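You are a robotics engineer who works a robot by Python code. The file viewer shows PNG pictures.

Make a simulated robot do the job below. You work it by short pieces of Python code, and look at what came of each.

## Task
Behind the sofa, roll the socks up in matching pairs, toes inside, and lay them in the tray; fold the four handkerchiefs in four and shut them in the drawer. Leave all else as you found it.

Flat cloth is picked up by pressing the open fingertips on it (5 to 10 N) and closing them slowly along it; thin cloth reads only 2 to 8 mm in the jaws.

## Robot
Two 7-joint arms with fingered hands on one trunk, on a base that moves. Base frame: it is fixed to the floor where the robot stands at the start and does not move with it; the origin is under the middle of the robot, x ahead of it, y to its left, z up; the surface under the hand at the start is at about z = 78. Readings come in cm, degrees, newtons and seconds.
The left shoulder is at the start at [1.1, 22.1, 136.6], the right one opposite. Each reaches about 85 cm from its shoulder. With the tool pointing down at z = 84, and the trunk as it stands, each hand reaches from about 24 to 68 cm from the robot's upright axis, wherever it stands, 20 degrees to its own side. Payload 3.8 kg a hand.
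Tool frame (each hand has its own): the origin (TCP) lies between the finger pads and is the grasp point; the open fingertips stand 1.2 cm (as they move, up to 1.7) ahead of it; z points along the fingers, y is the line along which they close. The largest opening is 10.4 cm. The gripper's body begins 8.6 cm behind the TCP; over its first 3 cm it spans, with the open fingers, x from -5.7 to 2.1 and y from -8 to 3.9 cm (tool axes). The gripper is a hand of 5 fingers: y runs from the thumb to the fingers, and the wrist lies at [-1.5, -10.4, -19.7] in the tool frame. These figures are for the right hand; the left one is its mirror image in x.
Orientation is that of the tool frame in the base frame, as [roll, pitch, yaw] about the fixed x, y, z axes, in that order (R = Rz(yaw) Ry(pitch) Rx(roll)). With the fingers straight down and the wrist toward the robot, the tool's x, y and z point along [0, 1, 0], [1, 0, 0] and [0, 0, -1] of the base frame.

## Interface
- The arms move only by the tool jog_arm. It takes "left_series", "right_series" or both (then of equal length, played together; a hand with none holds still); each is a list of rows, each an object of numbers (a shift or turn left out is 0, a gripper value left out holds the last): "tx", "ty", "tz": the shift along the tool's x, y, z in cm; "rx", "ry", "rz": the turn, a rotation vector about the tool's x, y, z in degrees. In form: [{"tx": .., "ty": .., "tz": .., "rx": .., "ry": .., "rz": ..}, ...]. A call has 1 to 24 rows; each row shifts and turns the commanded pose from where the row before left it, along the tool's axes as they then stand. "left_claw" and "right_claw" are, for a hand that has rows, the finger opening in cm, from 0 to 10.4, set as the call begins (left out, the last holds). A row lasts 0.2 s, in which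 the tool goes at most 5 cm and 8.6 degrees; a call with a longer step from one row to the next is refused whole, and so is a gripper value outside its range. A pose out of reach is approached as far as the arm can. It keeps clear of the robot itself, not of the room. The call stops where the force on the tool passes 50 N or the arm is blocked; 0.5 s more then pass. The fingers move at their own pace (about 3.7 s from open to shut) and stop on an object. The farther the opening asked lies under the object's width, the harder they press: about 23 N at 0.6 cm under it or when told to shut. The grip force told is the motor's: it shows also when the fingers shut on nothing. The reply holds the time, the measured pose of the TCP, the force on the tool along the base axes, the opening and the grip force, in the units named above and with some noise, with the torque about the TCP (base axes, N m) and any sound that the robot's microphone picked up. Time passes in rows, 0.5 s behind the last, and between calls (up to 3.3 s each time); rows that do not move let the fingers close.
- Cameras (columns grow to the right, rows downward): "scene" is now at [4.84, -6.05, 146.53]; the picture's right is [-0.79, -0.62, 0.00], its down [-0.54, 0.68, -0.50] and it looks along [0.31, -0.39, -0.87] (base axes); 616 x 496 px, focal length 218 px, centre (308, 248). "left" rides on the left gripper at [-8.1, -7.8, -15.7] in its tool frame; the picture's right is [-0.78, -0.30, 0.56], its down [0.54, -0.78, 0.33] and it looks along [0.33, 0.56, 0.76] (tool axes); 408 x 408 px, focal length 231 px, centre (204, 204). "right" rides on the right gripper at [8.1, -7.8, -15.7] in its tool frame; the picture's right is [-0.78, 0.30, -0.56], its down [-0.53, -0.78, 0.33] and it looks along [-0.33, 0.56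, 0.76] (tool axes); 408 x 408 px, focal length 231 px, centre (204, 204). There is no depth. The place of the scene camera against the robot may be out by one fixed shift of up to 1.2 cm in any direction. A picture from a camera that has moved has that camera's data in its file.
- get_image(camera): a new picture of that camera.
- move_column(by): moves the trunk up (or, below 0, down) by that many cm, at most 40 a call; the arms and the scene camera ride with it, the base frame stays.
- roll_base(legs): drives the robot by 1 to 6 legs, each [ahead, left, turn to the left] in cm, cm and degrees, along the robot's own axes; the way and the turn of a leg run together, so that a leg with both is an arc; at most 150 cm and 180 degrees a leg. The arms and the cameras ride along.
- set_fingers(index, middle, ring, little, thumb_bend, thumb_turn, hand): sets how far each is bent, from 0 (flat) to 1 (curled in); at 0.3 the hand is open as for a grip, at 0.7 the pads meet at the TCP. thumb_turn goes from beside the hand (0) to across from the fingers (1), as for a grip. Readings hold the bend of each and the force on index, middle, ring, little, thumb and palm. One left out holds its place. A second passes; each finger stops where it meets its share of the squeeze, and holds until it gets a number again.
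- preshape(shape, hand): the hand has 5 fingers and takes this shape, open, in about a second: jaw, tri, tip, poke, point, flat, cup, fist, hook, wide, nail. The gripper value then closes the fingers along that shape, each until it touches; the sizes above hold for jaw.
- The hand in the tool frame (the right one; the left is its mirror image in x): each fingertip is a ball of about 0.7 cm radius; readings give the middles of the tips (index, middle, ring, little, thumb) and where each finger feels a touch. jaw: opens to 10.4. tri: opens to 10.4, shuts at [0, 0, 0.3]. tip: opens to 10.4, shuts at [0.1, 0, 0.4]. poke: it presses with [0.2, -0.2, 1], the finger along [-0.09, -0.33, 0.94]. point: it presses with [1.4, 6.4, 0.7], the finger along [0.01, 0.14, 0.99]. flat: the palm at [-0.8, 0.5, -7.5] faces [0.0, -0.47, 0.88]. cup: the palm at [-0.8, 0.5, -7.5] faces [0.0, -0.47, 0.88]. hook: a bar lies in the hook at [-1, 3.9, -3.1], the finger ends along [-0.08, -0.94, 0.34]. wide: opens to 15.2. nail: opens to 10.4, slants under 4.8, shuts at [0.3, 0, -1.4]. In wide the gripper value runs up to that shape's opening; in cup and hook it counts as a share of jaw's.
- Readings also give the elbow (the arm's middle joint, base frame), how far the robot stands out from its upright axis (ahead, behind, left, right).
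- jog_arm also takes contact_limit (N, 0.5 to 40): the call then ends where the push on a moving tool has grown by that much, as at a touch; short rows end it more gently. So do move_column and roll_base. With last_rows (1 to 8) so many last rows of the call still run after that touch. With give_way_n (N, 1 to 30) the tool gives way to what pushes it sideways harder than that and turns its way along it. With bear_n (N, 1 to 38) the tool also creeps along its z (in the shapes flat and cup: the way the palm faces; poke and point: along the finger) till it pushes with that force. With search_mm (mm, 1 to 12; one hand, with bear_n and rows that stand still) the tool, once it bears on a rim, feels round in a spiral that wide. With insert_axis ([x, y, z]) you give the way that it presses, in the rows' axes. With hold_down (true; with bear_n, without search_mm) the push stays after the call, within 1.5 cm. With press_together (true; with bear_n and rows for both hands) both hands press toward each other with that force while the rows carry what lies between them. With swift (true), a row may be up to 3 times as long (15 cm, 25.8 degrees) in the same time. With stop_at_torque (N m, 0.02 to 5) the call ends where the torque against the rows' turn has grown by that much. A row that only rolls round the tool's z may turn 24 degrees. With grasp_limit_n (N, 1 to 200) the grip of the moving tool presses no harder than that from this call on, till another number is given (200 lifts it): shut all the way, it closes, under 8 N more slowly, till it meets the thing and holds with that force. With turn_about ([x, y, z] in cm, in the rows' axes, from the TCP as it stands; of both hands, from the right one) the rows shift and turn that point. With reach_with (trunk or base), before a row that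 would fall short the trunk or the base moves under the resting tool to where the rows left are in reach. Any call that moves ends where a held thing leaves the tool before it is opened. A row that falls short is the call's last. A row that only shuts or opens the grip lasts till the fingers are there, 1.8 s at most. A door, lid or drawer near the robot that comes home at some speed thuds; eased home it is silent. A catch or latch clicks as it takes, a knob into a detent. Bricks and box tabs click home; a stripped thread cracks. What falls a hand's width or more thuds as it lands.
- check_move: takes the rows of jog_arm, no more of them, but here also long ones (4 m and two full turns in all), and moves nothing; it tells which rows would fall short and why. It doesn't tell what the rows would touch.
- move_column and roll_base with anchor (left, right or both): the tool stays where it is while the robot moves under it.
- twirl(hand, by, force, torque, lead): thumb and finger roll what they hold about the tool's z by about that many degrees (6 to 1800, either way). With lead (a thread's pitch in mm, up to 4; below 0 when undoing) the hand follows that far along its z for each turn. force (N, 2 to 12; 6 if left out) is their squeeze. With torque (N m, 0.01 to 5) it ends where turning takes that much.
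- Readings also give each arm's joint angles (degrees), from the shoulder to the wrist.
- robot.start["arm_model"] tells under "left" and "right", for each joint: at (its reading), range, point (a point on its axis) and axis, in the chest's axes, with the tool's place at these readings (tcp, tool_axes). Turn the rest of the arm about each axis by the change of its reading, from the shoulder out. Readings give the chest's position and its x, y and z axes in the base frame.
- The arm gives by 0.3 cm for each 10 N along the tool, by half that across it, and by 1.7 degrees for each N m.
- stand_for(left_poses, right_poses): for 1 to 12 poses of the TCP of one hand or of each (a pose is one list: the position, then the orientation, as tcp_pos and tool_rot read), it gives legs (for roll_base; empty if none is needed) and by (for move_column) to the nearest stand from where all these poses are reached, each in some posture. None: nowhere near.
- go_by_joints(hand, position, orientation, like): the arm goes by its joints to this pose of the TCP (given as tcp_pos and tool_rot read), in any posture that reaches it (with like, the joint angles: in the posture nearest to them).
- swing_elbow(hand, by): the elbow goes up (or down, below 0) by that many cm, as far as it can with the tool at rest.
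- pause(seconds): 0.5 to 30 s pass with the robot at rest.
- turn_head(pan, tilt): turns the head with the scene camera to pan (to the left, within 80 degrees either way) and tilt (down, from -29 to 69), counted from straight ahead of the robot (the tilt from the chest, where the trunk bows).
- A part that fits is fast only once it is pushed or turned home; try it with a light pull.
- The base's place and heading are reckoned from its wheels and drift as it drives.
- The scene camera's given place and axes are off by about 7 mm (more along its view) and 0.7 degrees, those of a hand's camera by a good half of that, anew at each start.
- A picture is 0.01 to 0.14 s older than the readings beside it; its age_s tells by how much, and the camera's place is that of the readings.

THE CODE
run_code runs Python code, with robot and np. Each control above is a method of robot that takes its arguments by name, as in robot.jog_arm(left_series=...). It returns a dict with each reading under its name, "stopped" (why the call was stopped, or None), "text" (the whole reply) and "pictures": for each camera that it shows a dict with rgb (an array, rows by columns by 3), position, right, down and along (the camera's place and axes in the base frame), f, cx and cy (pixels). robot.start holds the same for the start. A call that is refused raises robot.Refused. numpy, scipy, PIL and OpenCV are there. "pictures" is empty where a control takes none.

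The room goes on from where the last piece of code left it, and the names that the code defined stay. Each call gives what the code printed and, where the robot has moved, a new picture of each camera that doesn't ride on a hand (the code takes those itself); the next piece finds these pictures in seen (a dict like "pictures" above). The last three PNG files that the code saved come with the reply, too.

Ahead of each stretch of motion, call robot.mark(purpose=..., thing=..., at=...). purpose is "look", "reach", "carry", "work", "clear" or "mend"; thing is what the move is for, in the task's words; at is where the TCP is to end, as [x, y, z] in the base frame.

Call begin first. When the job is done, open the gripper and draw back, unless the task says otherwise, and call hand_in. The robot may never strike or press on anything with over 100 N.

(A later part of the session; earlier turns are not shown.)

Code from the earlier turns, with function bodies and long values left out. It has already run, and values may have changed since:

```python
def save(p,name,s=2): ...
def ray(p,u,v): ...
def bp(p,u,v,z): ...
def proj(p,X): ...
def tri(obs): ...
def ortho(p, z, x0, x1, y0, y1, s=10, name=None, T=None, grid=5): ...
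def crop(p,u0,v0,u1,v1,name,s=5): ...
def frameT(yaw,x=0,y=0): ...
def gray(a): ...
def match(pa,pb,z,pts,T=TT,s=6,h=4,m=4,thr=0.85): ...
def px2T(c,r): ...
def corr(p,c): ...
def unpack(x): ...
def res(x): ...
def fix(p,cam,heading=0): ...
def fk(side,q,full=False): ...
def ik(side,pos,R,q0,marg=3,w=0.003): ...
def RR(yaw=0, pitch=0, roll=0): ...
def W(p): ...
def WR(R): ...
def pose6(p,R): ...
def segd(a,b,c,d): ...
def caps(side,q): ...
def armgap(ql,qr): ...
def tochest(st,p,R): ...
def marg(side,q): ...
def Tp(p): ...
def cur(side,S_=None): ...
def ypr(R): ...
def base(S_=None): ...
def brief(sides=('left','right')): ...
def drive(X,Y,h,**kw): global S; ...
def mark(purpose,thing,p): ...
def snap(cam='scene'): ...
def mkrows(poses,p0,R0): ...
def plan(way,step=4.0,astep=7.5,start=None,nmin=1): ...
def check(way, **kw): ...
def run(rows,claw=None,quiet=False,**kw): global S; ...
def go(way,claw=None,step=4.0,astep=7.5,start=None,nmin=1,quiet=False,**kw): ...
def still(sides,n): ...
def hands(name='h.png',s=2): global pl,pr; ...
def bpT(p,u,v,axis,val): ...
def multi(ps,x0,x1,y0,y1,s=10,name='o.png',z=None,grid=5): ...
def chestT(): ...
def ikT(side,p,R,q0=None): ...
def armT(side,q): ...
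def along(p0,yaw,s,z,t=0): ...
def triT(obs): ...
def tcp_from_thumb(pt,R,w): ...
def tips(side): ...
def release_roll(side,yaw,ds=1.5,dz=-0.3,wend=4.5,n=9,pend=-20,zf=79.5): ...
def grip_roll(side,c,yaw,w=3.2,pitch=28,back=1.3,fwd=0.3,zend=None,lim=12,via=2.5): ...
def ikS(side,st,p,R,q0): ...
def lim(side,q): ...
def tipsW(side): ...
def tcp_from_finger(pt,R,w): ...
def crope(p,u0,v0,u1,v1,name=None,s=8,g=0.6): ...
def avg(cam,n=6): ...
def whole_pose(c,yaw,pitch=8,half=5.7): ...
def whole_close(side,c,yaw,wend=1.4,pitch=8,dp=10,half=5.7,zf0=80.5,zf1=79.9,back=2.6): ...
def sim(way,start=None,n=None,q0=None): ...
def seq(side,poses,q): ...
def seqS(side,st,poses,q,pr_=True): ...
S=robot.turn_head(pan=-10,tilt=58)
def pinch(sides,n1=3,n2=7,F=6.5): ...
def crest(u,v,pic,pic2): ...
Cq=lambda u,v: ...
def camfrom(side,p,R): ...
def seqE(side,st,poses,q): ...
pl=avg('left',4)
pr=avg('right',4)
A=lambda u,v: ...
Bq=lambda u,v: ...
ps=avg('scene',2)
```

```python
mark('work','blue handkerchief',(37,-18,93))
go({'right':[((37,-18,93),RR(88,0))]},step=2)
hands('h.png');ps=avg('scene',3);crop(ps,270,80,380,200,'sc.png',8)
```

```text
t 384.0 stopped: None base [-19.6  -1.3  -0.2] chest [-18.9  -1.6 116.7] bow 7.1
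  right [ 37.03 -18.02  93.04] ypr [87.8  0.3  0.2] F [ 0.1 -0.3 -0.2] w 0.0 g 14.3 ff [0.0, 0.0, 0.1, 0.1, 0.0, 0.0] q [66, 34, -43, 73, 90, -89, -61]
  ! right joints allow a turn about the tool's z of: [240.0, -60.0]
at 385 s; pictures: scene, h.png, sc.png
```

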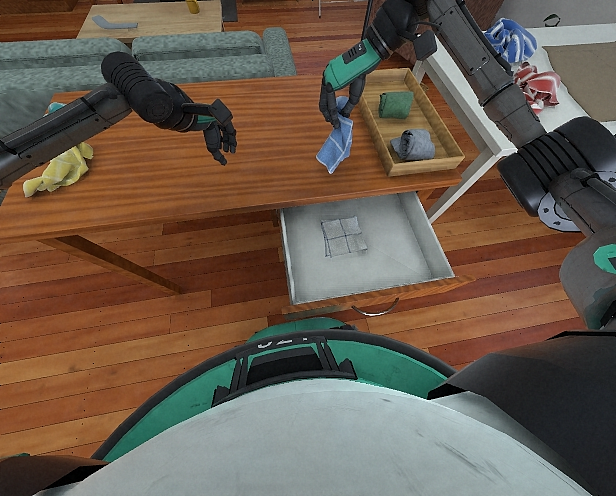

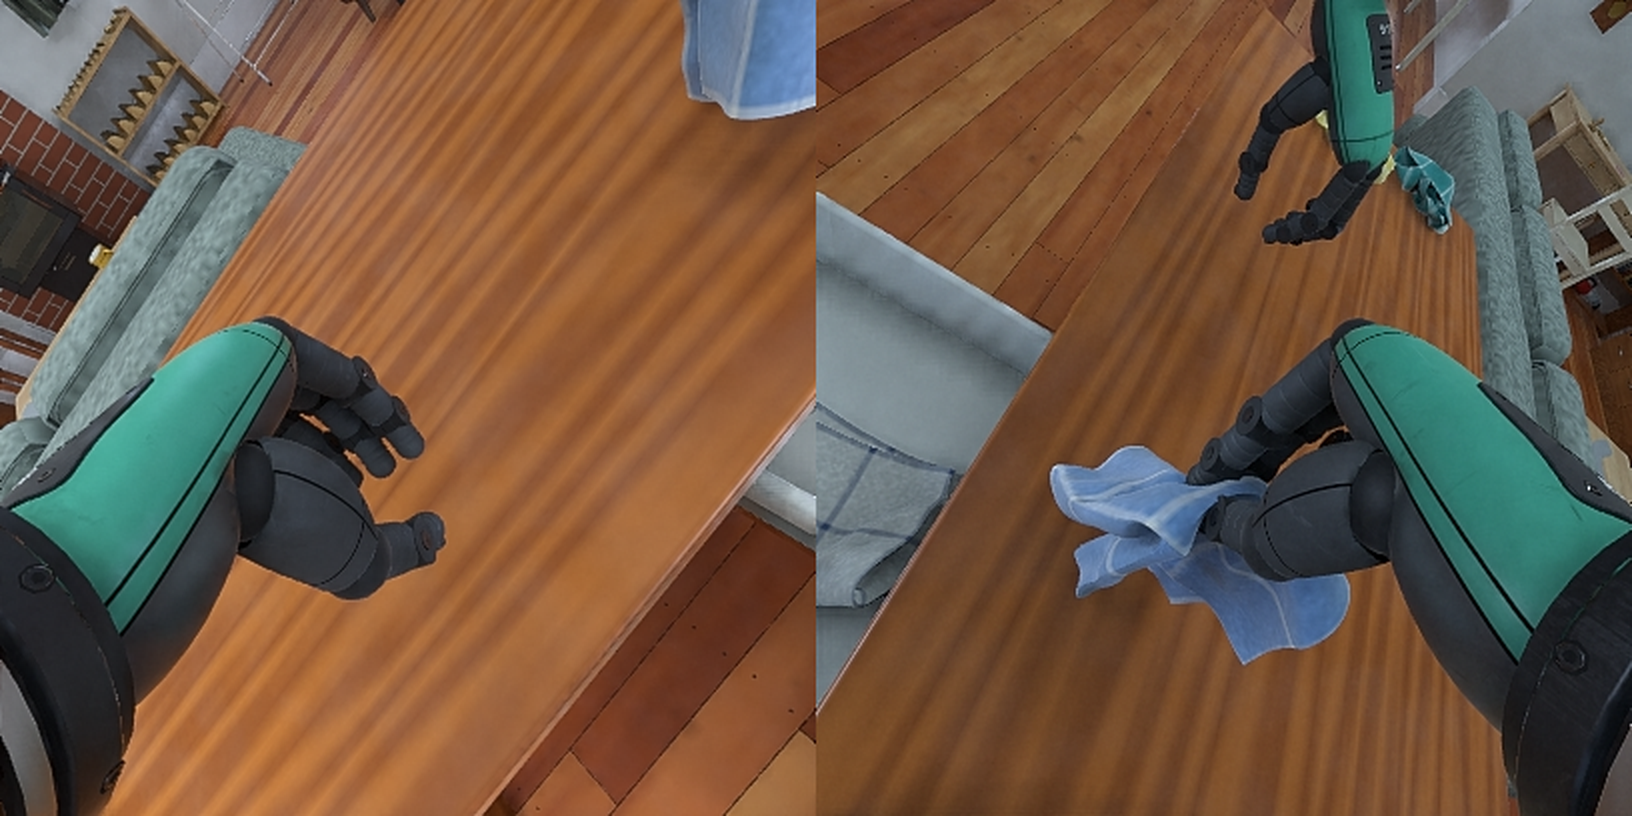

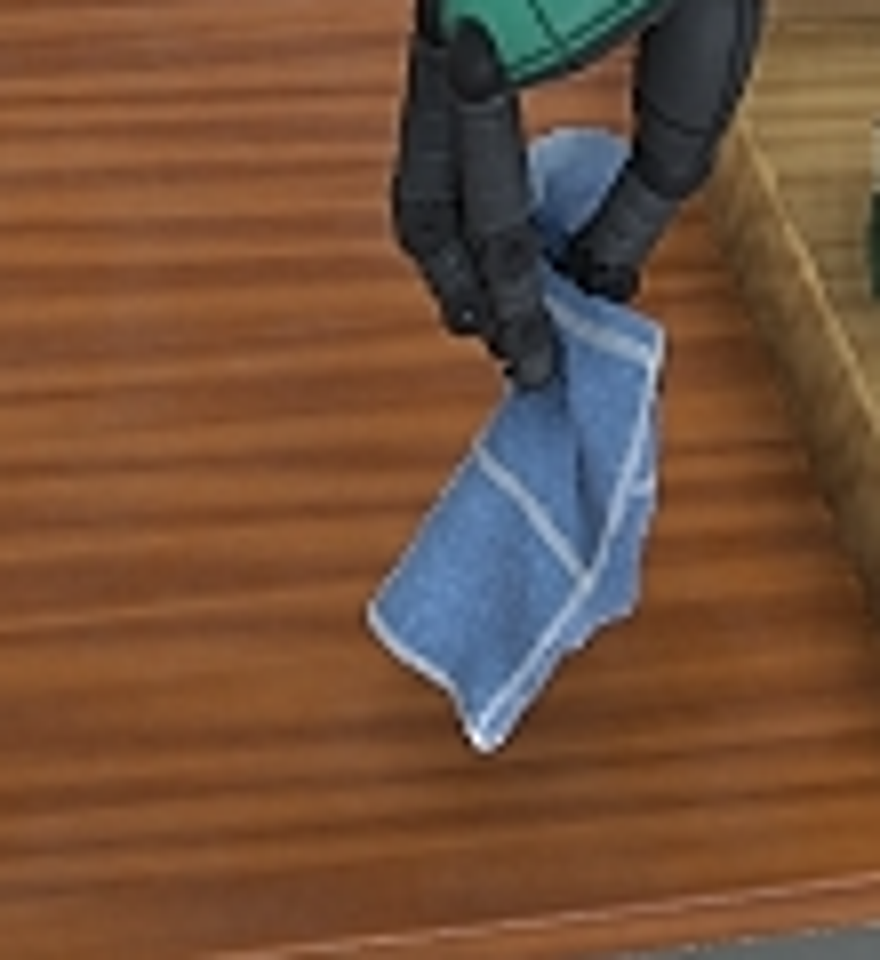

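```python
pr=avg('right',4);pl=avg('left',3)
crop(pr,100,200,290,350,'a.png',6);crop(pl,320,0,408,90,'b.png',6)
A=lambda u,v:(ps,270+u/8,80+v/8);R2=lambda u,v:(pr,(u-816)/2,v/2);L2=lambda u,v:(pl,u/2,v/2)
p=cur('right')[0]
for nm,o in [('finger half fold corner',[A(483,748),R2(1053,470)]),('lobe',[A(372,615),R2(1135,447)]),('centre',[A(660,345),R2(1186,553)]),('thumb half fold corner',[A(637,605),R2(1078,595)]),('crest',[A(580,130),R2(1345,590)])]:
    X,e=triT(o);print(nm,(X-p).round(1),e)
```

```text
finger half fold corner [ -5.    1.5 -10.5] 1.4
lobe [-1.6  4.3 -8.1] 2.0
centre [-1.2 -3.   0.6] 5.0
thumb half fold corner [-1.4 -4.2 -8.7] 2.3
crest [ 4.9 -2.   2.6] 0.9
at 385 s; pictures: a.png, b.png
```

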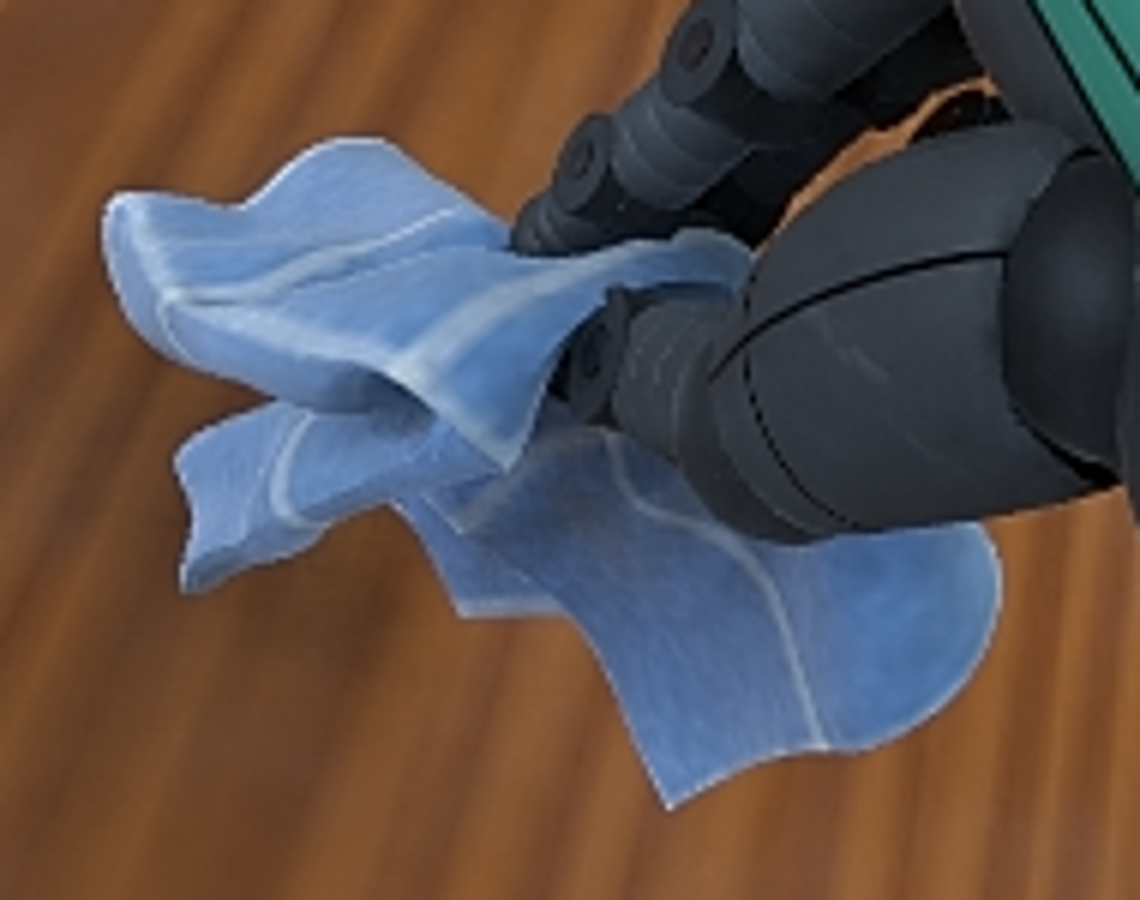

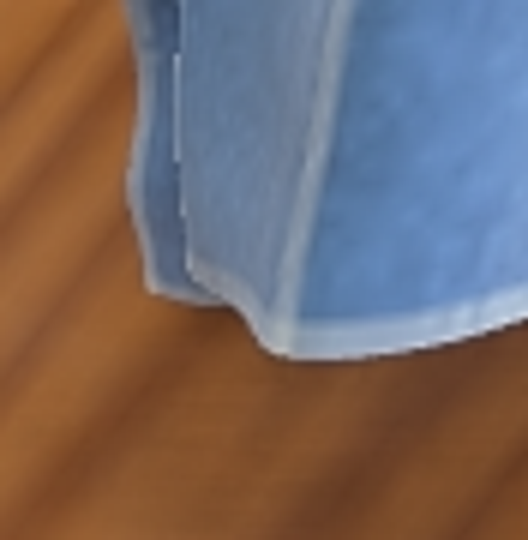

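```python
wayB={'right':[((27,-27,93),RR(50,-3)),((16,-32,89),RR(15,-10)),((10,-33,80),RR(0,-14))]}
Q=sim(wayB)
lay=[((10.5,-33,76.5),RR(0,-12)),((14,-33,74),RR(0,-8)),((18,-33,71),RR(0,0)),((21.5,-33,68.3),RR(0,8))]
fin=[((23.5,-33,67),RR(0,14)),((24.6,-33,66.2),RR(0,17))]
seq('right',lay+fin,Q['right']);check({'right':wayB['right']+lay+fin})
```

```text
0 r [ 35. -20.  93.] e0.0 29j6 [ 61  41 -41  82  89 -86 -52] gap 20.1
 2 r [ 31. -24.  93.] e0.0 37j6 [ 52  54 -36  98  88 -78 -36] gap 22.6
 4 r [ 28. -27.  93.] e0.0 32j4 [ 42  68 -32 112  87 -69 -20] gap 25.2
 6 r [ 23. -29.  92.] e0.0 21j4 [ 35  85 -32 123  85 -58  -2] gap 27.9
 8 r [ 19. -31.  91.] e0.0 11j4 [ 33 100 -39 133  79 -47  19] gap 29.0
10 r [ 14. -32.  87.] e0.0 4j4 [ 32 107 -47 140  65 -43  41] gap 29.3
12 r [ 10. -33.  80.] e0.0 4j4 [ 28 103 -60 140  42 -44  65] gap 30.6
12 r [ 10. -33.  80.] e0.0 4j4 [ 28 103 -60 140  42 -44  65] gap 30.6
  right [ 10.5 -33.   76.5] [  0. -12.   0.] e 0.0 [ 26  98 -63 136  31 -42  70] 8j4 elbow [-14. -53. 118.]
  right [ 14 -33  74] [ 0. -8.  0.] e 0.0 [ 26  90 -64 129  25 -42  71] 15j4 elbow [-13. -53. 114.]
  right [ 18 -33  71] [ 0. -0.  0.] e 0.0 [ 23  83 -63 121   9 -38  80] 23j4 elbow [-12. -52. 110.]
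  right [ 21.5 -33.   68.3] [0. 8. 0.] e 0.0 [ 20  75 -61 113  -8 -35  90] 31j4 elbow [-11. -51. 107.]
  right [ 23.5 -33.   67. ] [ 0. 14.  0.] e 0.0 [ 16  70 -59 107 -22 -34  98] 37j4 elbow [-12. -50. 104.]
  right [ 24.6 -33.   66.2] [ 0. 17.  0.] e 0.0 [ 15  67 -57 104 -29 -33 103] 40j4 elbow [-12. -50. 103.]
check: every row is in reach
right fingertips at the last pose, as now bent (base frame): [[12.6, -38.9, 65.9], [12.3, -40.7, 65.9], [11.2, -42.0, 66.1], [10.4, -43.4, 67.4], [11.3, -39.6, 65.7]]
at 385 s; pictures: scene
```

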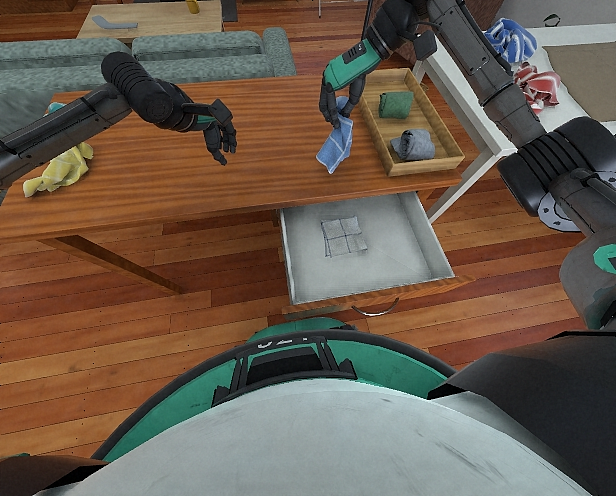

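```python
mark('carry','blue handkerchief',(24.6,-33,66.2))
go(wayB,step=3.2)
pr=avg('right',3);ps=avg('scene',3);crop(ps,320,170,470,310,'sc.png',7);crop(pr,70,170,320,390,'a.png',4)
```

```text
t 388.5 stopped: None base [-19.6  -1.3  -0.2] chest [-18.9  -1.6 116.7] bow 7.2
  right [ 10.01 -33.09  79.98] ypr [  0.2 -14.1  -0.1] F [ 0.2 -0.3 -0.1] w 0.0 g 13.4 ff [0.0, 0.1, 0.0, 0.0, 0.0, 0.0] q [25, 104, -57, 140, 42, -43, 65]
  ! right joints allow a turn about the tool's z of: [110.0, -20.0]
at 390 s; pictures: scene, sc.png, a.png
```

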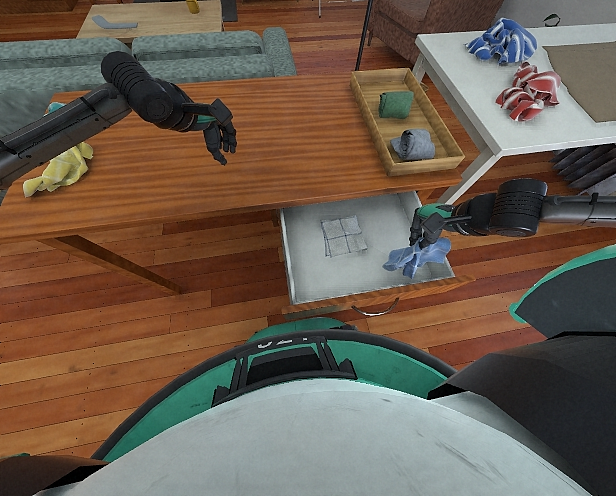

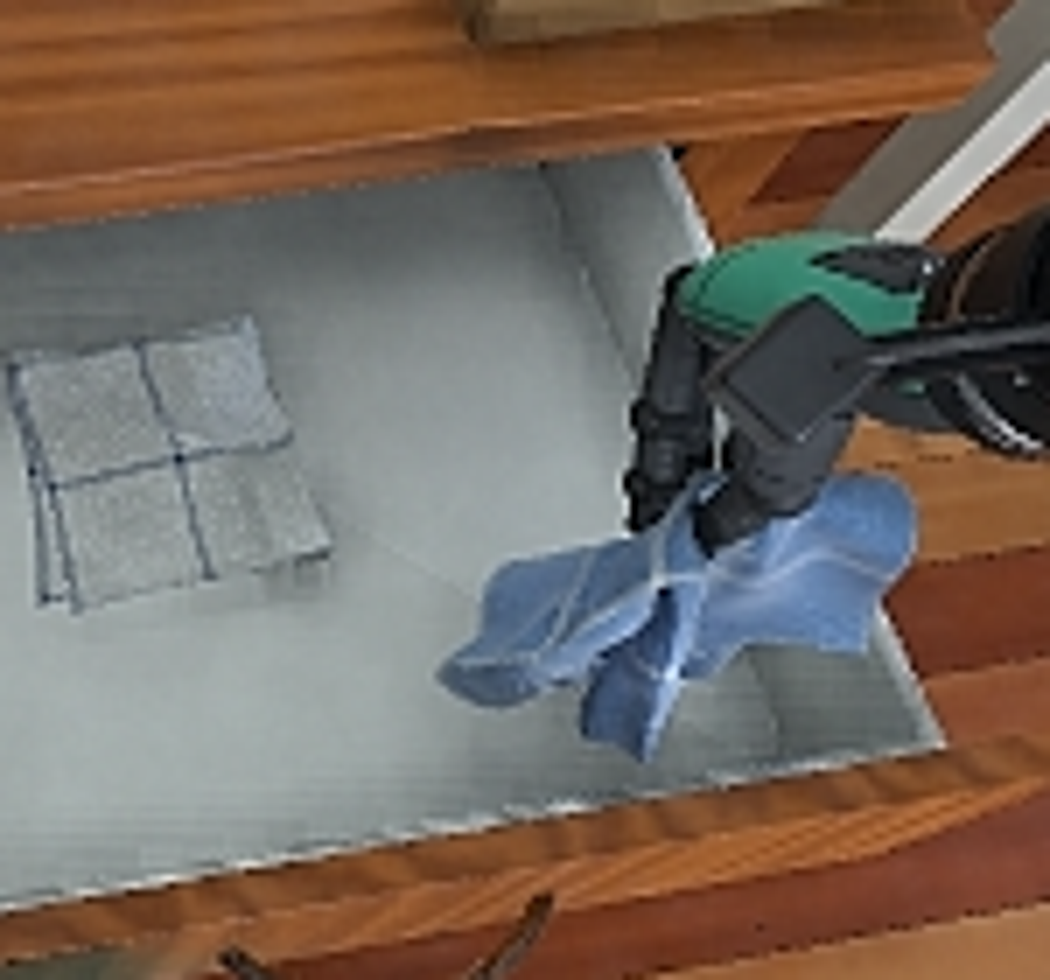

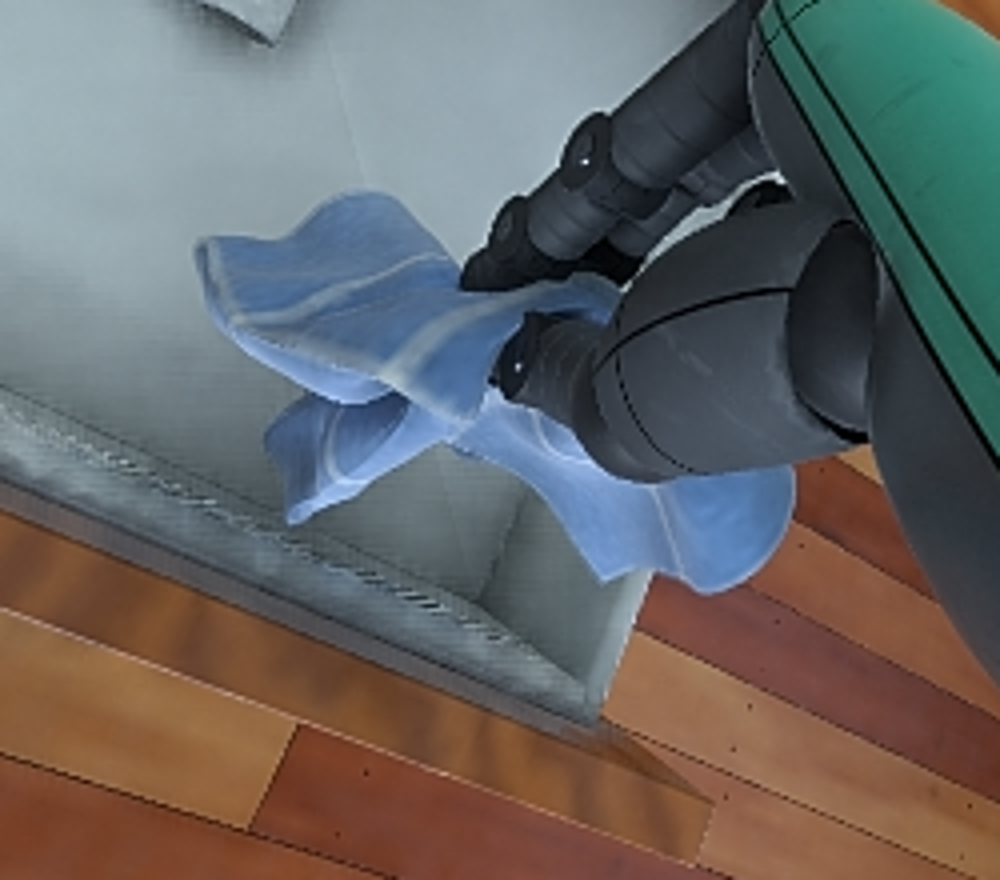

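```python
lay=[((10.5,-32.5,76),RR(0,-12)),((14,-32.5,73.6),RR(0,-8)),((18,-32.5,70.6),RR(0,0)),((21.5,-32.5,68.2),RR(0,8))]
go({'right':lay},step=1.4)
pr=avg('right',3);ps=avg('scene',3);crop(ps,310,170,460,310,'sc.png',7);crop(pr,70,170,340,408,'a.png',4)
```

```text
t 392.9 stopped: None base [-19.6  -1.3  -0.2] chest [-18.9  -1.6 116.7] bow 7.2
  right [ 21.54 -32.52  68.27] ypr [-0.   7.8  0.2] F [ 0.2 -0.6  0.1] w 0.0 g 14.6 ff [0.0, 0.0, 0.0, 0.0, 0.1, 0.1] q [18, 74, -60, 113, -8, -36, 88]
  ! right joints allow a turn about the tool's z of: [140.0, -30.0]
at 393 s; pictures: scene, sc.png, a.png
```

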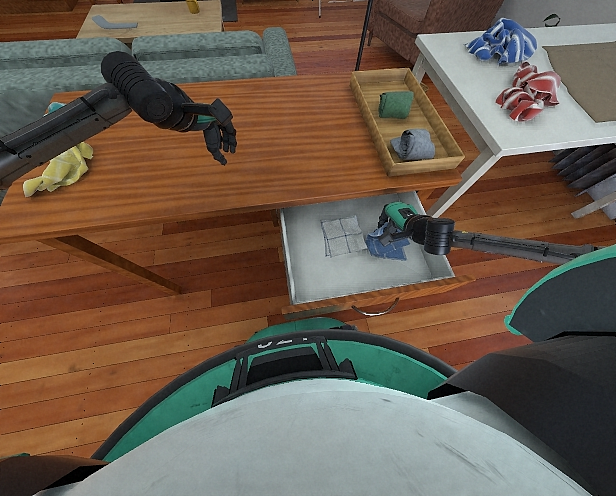

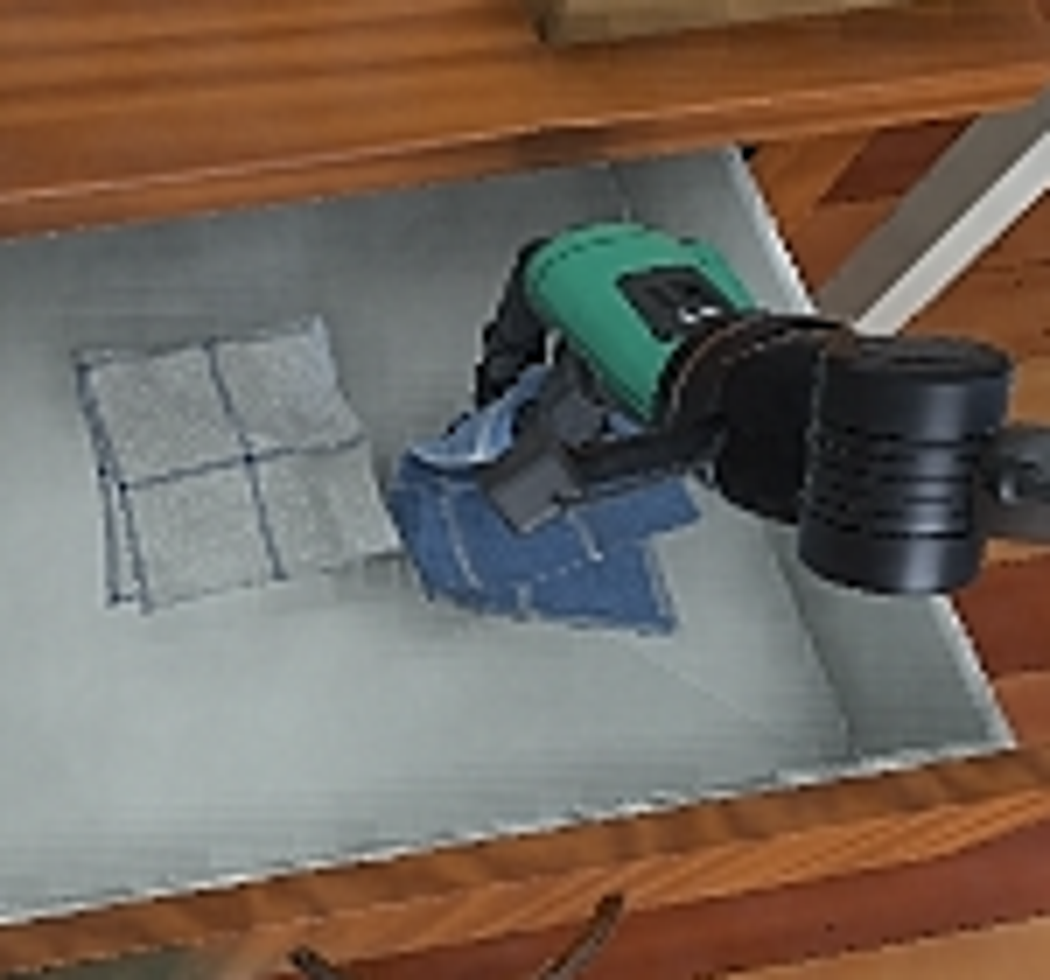

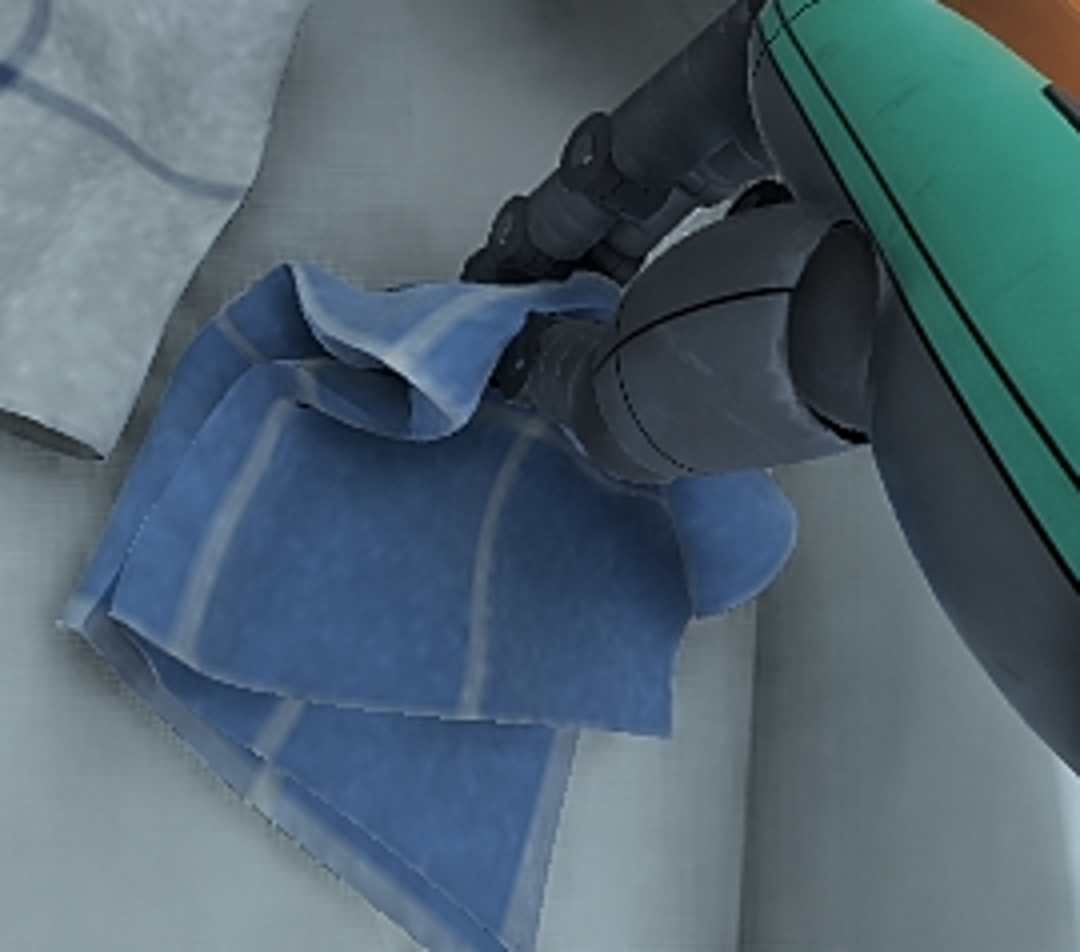

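```python
go({'right':[((23.5,-33,67),RR(0,14)),((24.6,-33.3,66.3),RR(0,18))]},step=1.0,contact_limit=6)
mark('clear','blue handkerchief',(21,-35,73))
go({'right':[((25.2,-33.3,66.8),RR(0,20)),((25.2,-33.3,68),RR(0,22))]},claw={'right':2.6},nmin=7,contact_limit=6)
go({'right':[((23.5,-34,71),RR(0,16)),((20,-36,73),RR(0,4))]},step=2)
pr=avg('right',3);ps=avg('scene',3);crop(ps,310,170,460,310,'sc.png',7);crop(pr,70,170,340,408,'a.png',4)
multi([pr,ps],3,33,-45,-12,s=20,name='o.png',z=64.6)
```

```text
t 394.8 stopped: None base [-19.6  -1.3  -0.2] chest [-18.9  -1.6 116.7] bow 7.2
  right [ 24.61 -33.25  66.32] ypr [-0.1 18.1 -0. ] F [ 0.2 -0.3  0.6] w 0.0 g 14.2 ff [0.0, 0.0, 0.0, 0.0, 0.0, 0.0] q [12, 67, -54, 104, -32, -33, 104]
  ! right joints allow a turn about the tool's z of: [280.0, -300.0]
t 396.8 stopped: None base [-19.6  -1.3  -0.2] chest [-18.9  -1.5 116.6] bow 7.2
  right [ 25.17 -33.37  67.97] ypr [ 0.1 22.2 -0.5] F [ 0.2 -0.5 -0.1] w 2.77 g 0.0 ff [0.0, 0.0, 0.0, 0.1, 0.0, 0.0] q [11, 68, -54, 105, -39, -35, 110]
  ! right joints allow a turn about the tool's z of: [290.0, -30.0]
t 398.6 stopped: None base [-19.6  -1.3  -0.2] chest [-18.9  -1.6 116.6] bow 7.2
  right [ 19.98 -36.01  72.97] ypr [0.3 3.8 0.3] F [ 0.2 -0.2  0.3] w 2.77 g 0.0 ff [0.0, 0.0, 0.0, 0.0, 0.0, 0.0] q [18, 87, -57, 120, 7, -32, 82]
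  ! right joints allow a turn about the tool's z of: [130.0, -20.0]
at 399 s; pictures: scene, sc.png, a.png, o.png
```

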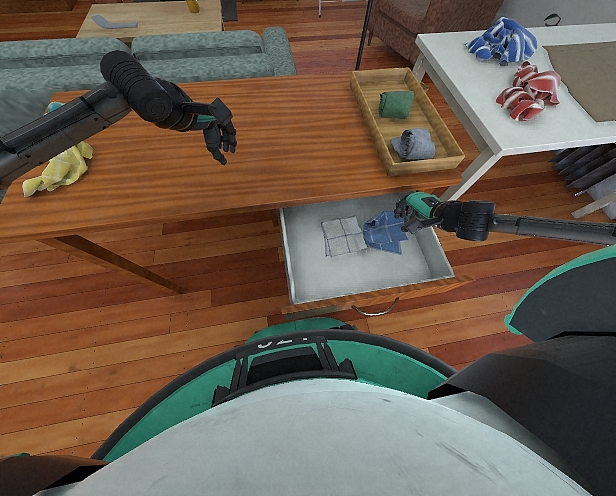

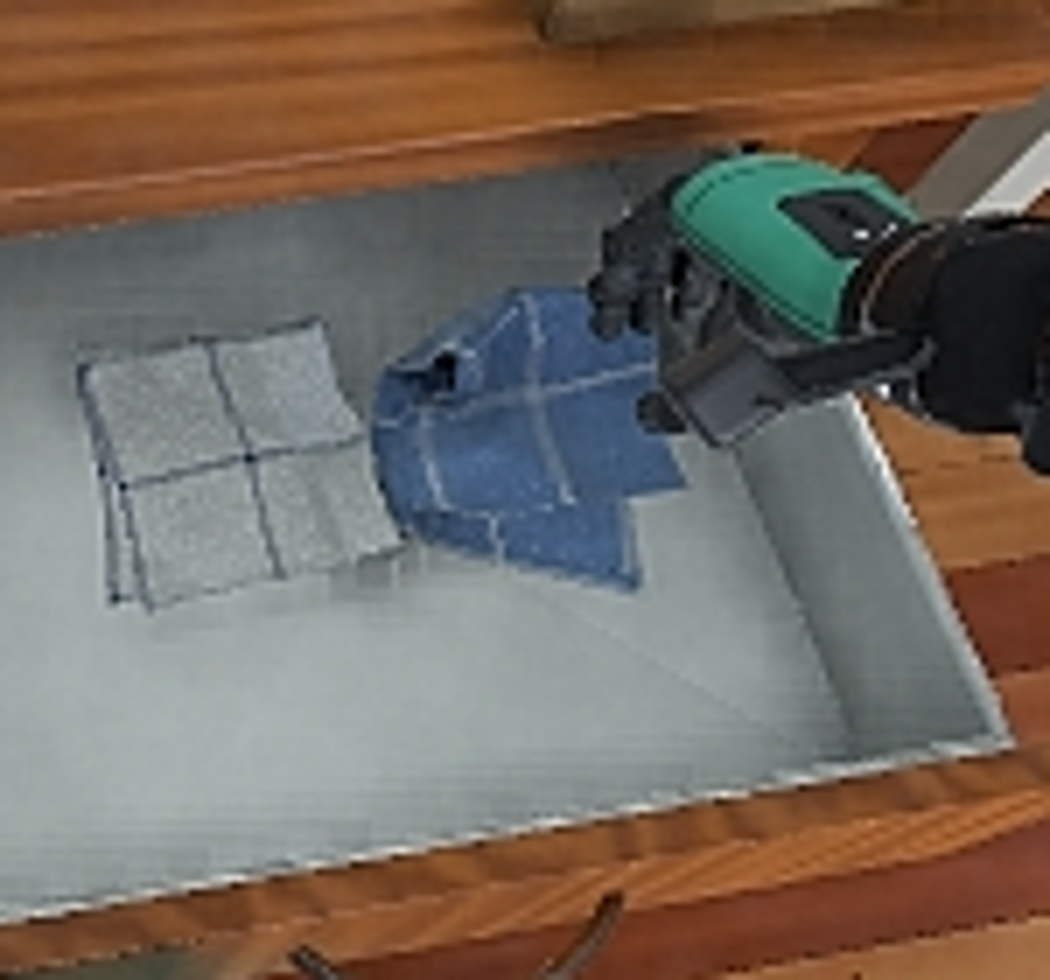

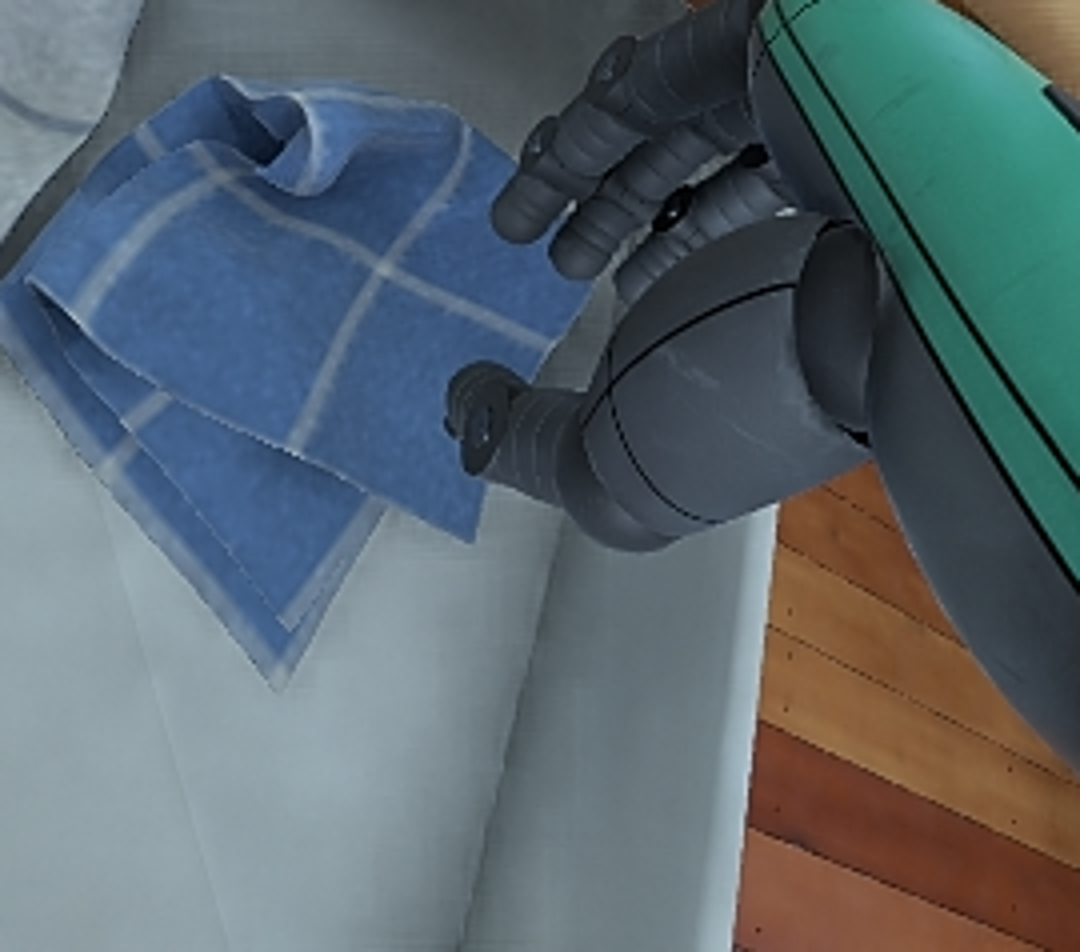

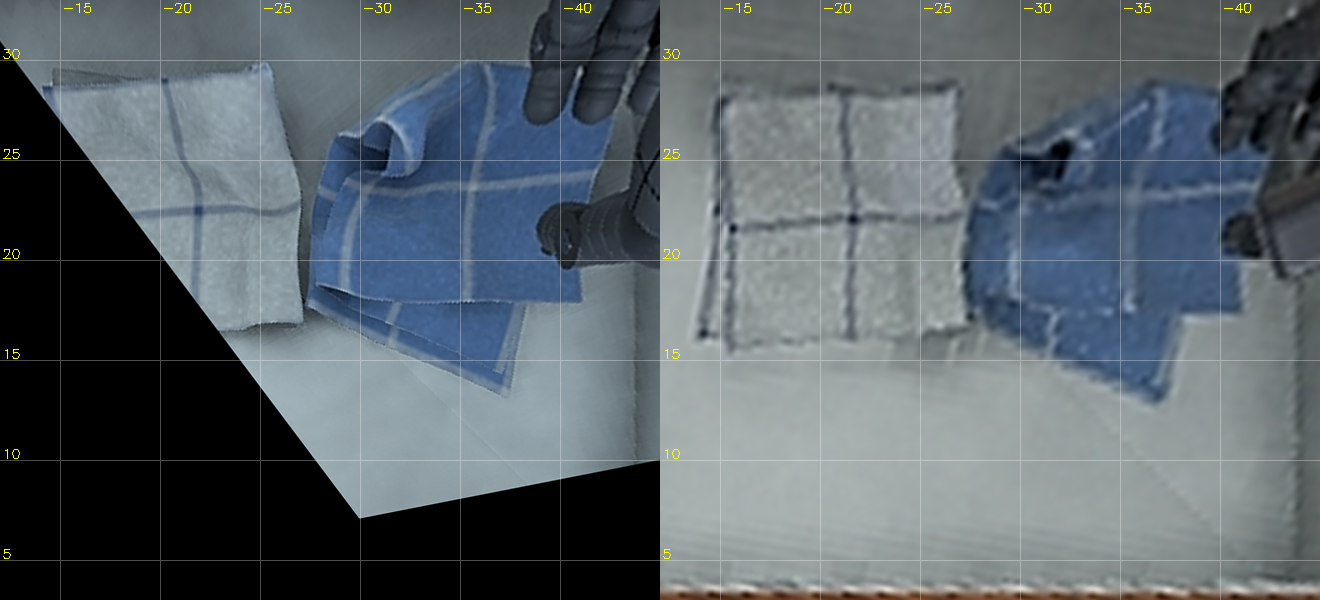

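```python
mark('mend','blue handkerchief',(20.8,-39,65.5))
Rg=RR(28,1.5,-8)
go({'right':[((20.8,-38.9,69),Rg)]},claw={'right':2.4},step=2,quiet=True,grasp_limit_n=18)
pr=avg('right',2);multi([pr],10,32,-46,-26,s=30,name='o.png',z=64.6)
print(tips('right').round(1))
```

```text
[[ 22.3 -37.5  68.5]
 [ 23.1 -39.   68.8]
 [ 23.9 -40.3  69.4]
 [ 24.7 -41.5  70.9]
 [ 19.2 -39.9  68.6]]
at 400 s; pictures: scene, o.png
```

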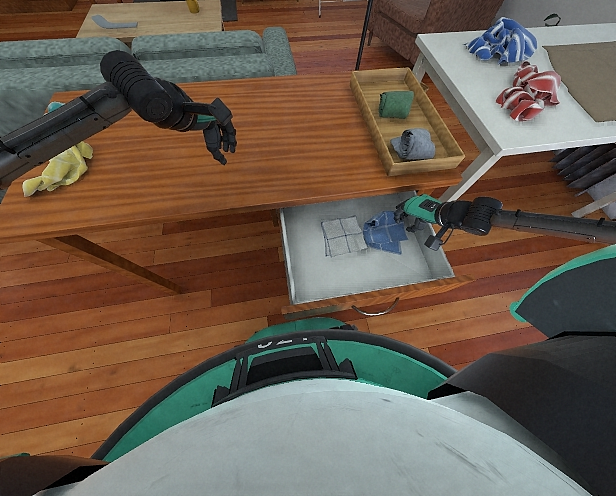

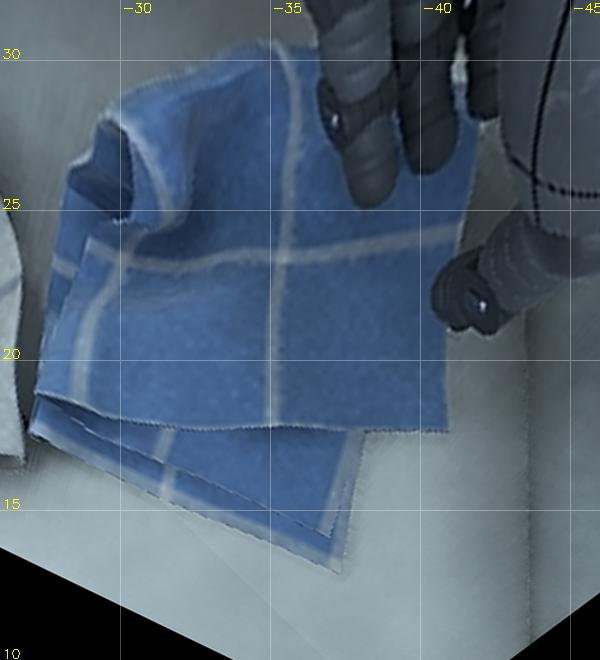

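```python
go({'right':[((20.2,-39.0,66.3),Rg)]},step=1.0,contact_limit=5)
pinch(['right'],n1=5,n2=7,F=6)
print(tips('right').round(1))
go({'right':[((20,-38,71),RR(28,3,-6))]},step=1.5,grasp_limit_n=14)
pr=avg('right',2);ps=avg('scene',2);crop(ps,310,170,460,310,'sc.png',6);crop(pr,60,130,330,380,'a.png',4)
```

```text
t 401.4 stopped: None base [-19.6  -1.3  -0.2] chest [-18.9  -1.6 116.6] bow 7.2
  right [ 20.21 -39.04  66.29] ypr [27.9  1.3 -8.2] F [ 0.5 -0.5  0.3] w 2.54 g 0.1 ff [0.0, 0.0, 0.0, 0.0, 0.0, 0.0] q [22, 80, -62, 102, 25, -11, 35]
  ! right joints allow a turn about the tool's z of: [260.0, 0.0]
contact z [np.float64(65.34)]
t 406.0 stopped: None base [-19.6  -1.3  -0.2] chest [-19.   -1.5 116.6] bow 7.2
  right [ 20.31 -39.01  65.33] ypr [28.   1.6 -8.2] F [-0.5  0.9  6.7] w 0.0 g 17.9 ff [0.0, 0.0, 0.1, 0.0, 0.0, 0.0] q [21, 78, -62, 100, 24, -10, 35]
  ! right joints allow a turn about the tool's z of: [250.0, 0.0]
[[ 20.4 -38.5  64.9]
 [ 20.8 -40.2  65.1]
 [ 21.4 -41.4  65.7]
 [ 22.4 -42.6  67.1]
 [ 20.4 -39.3  65. ]]
t 407.3 stopped: None base [-19.6  -1.3  -0.2] chest [-18.9  -1.5 116.6] bow 7.2
  right [ 20.04 -38.11  70.81] ypr [27.9  2.8 -6.1] F [ 0.3 -0.5 -0.2] w 0.0 g 3.1 ff [0.0, 0.0, 0.1, 0.0, 0.0, 0.0] q [25, 87, -63, 110, 33, -11, 32]
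  ! right joints allow a turn about the tool's z of: [0.0, 0.0]
at 408 s; pictures: scene, sc.png, a.png
```

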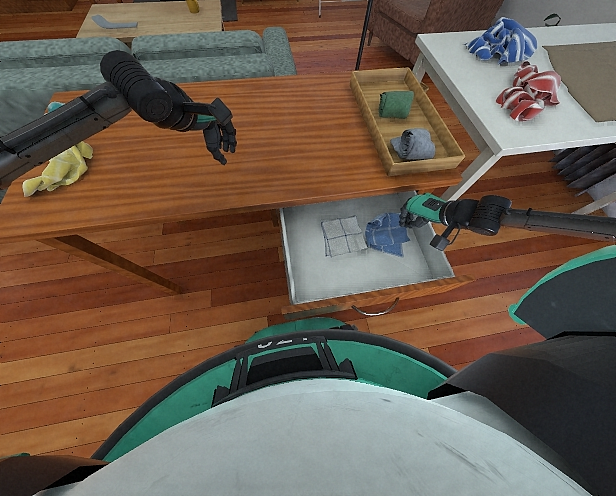

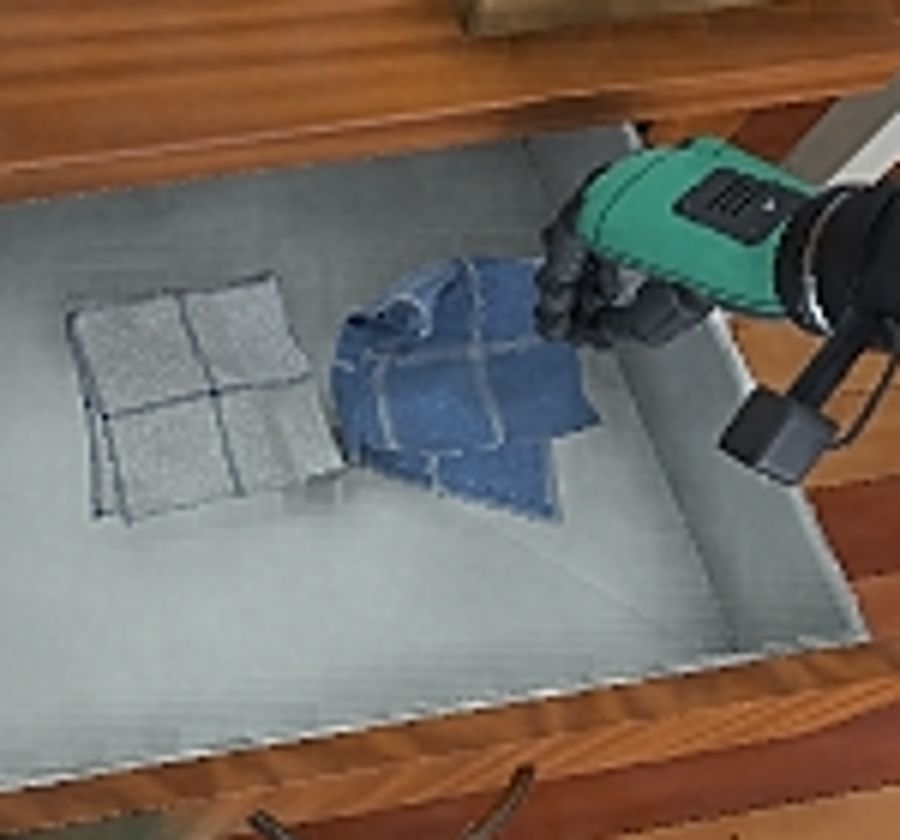

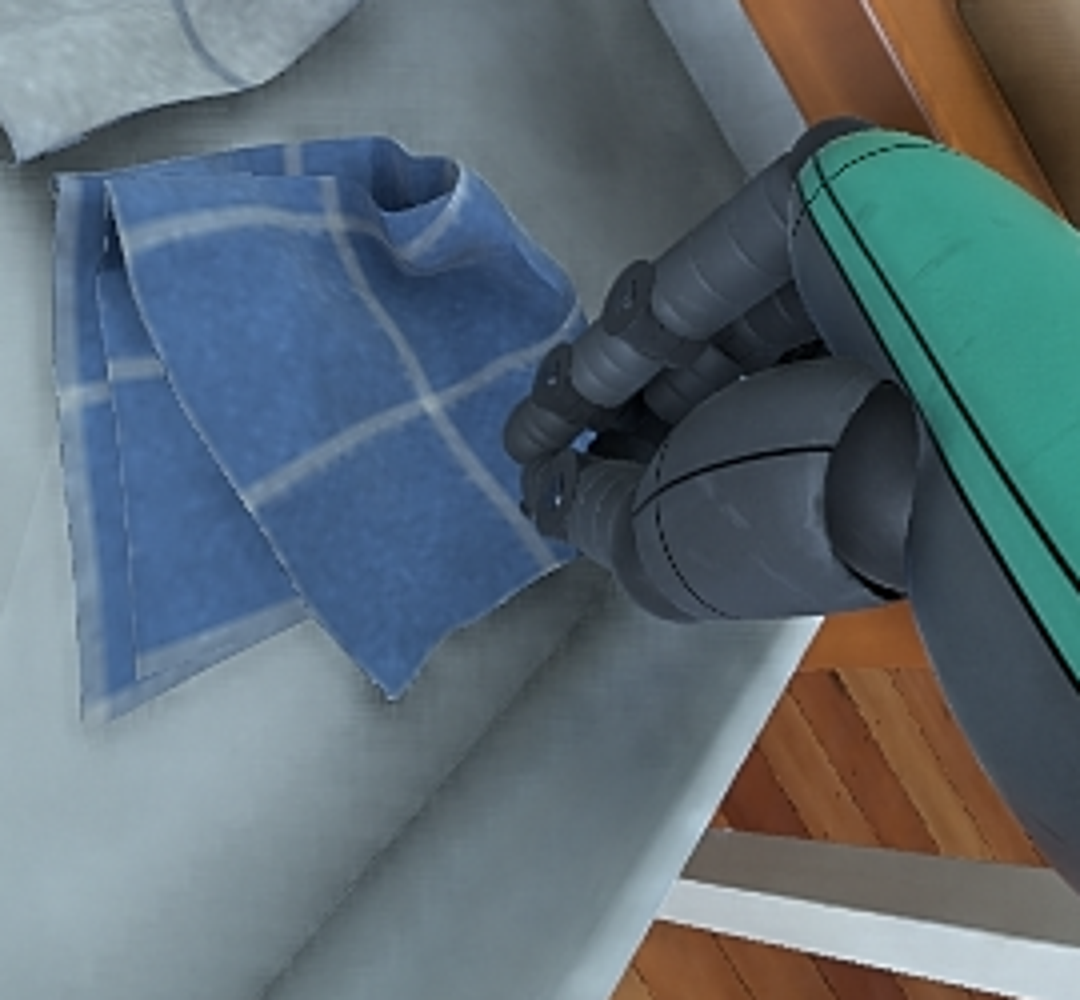

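```python
pr=avg('right',3);multi([pr,ps],10,32,-46,-26,s=30,name='o.png',z=64.5)
print(S['right_fingertips'])
q=seq('right',[((20,-38.8,68),RR(28,3.5,0)),((20,-38.8,65.3),RR(28,3.5,0))],np.array(S['right_joint angles']))
```

```text
[[0.53, 0.42, 0.53], [-0.99, 0.3, 0.41], [-2.67, 0.26, 0.12], [-4.35, 0.59, -1.21], [-0.16, -0.4, 0.23]]
  right [ 20.  -38.8  68. ] [28.  3. -0.] e 0.05 [ 18  82 -57 100  92  -8 -26] 44j4 elbow [-12. -52. 110.]
  right [ 20.  -38.8  65.3] [28.  3. -0.] e 0.01 [ 15  77 -54  95  99  -8 -37] 49j4 elbow [-12. -52. 108.]
at 408 s; pictures: o.png
```

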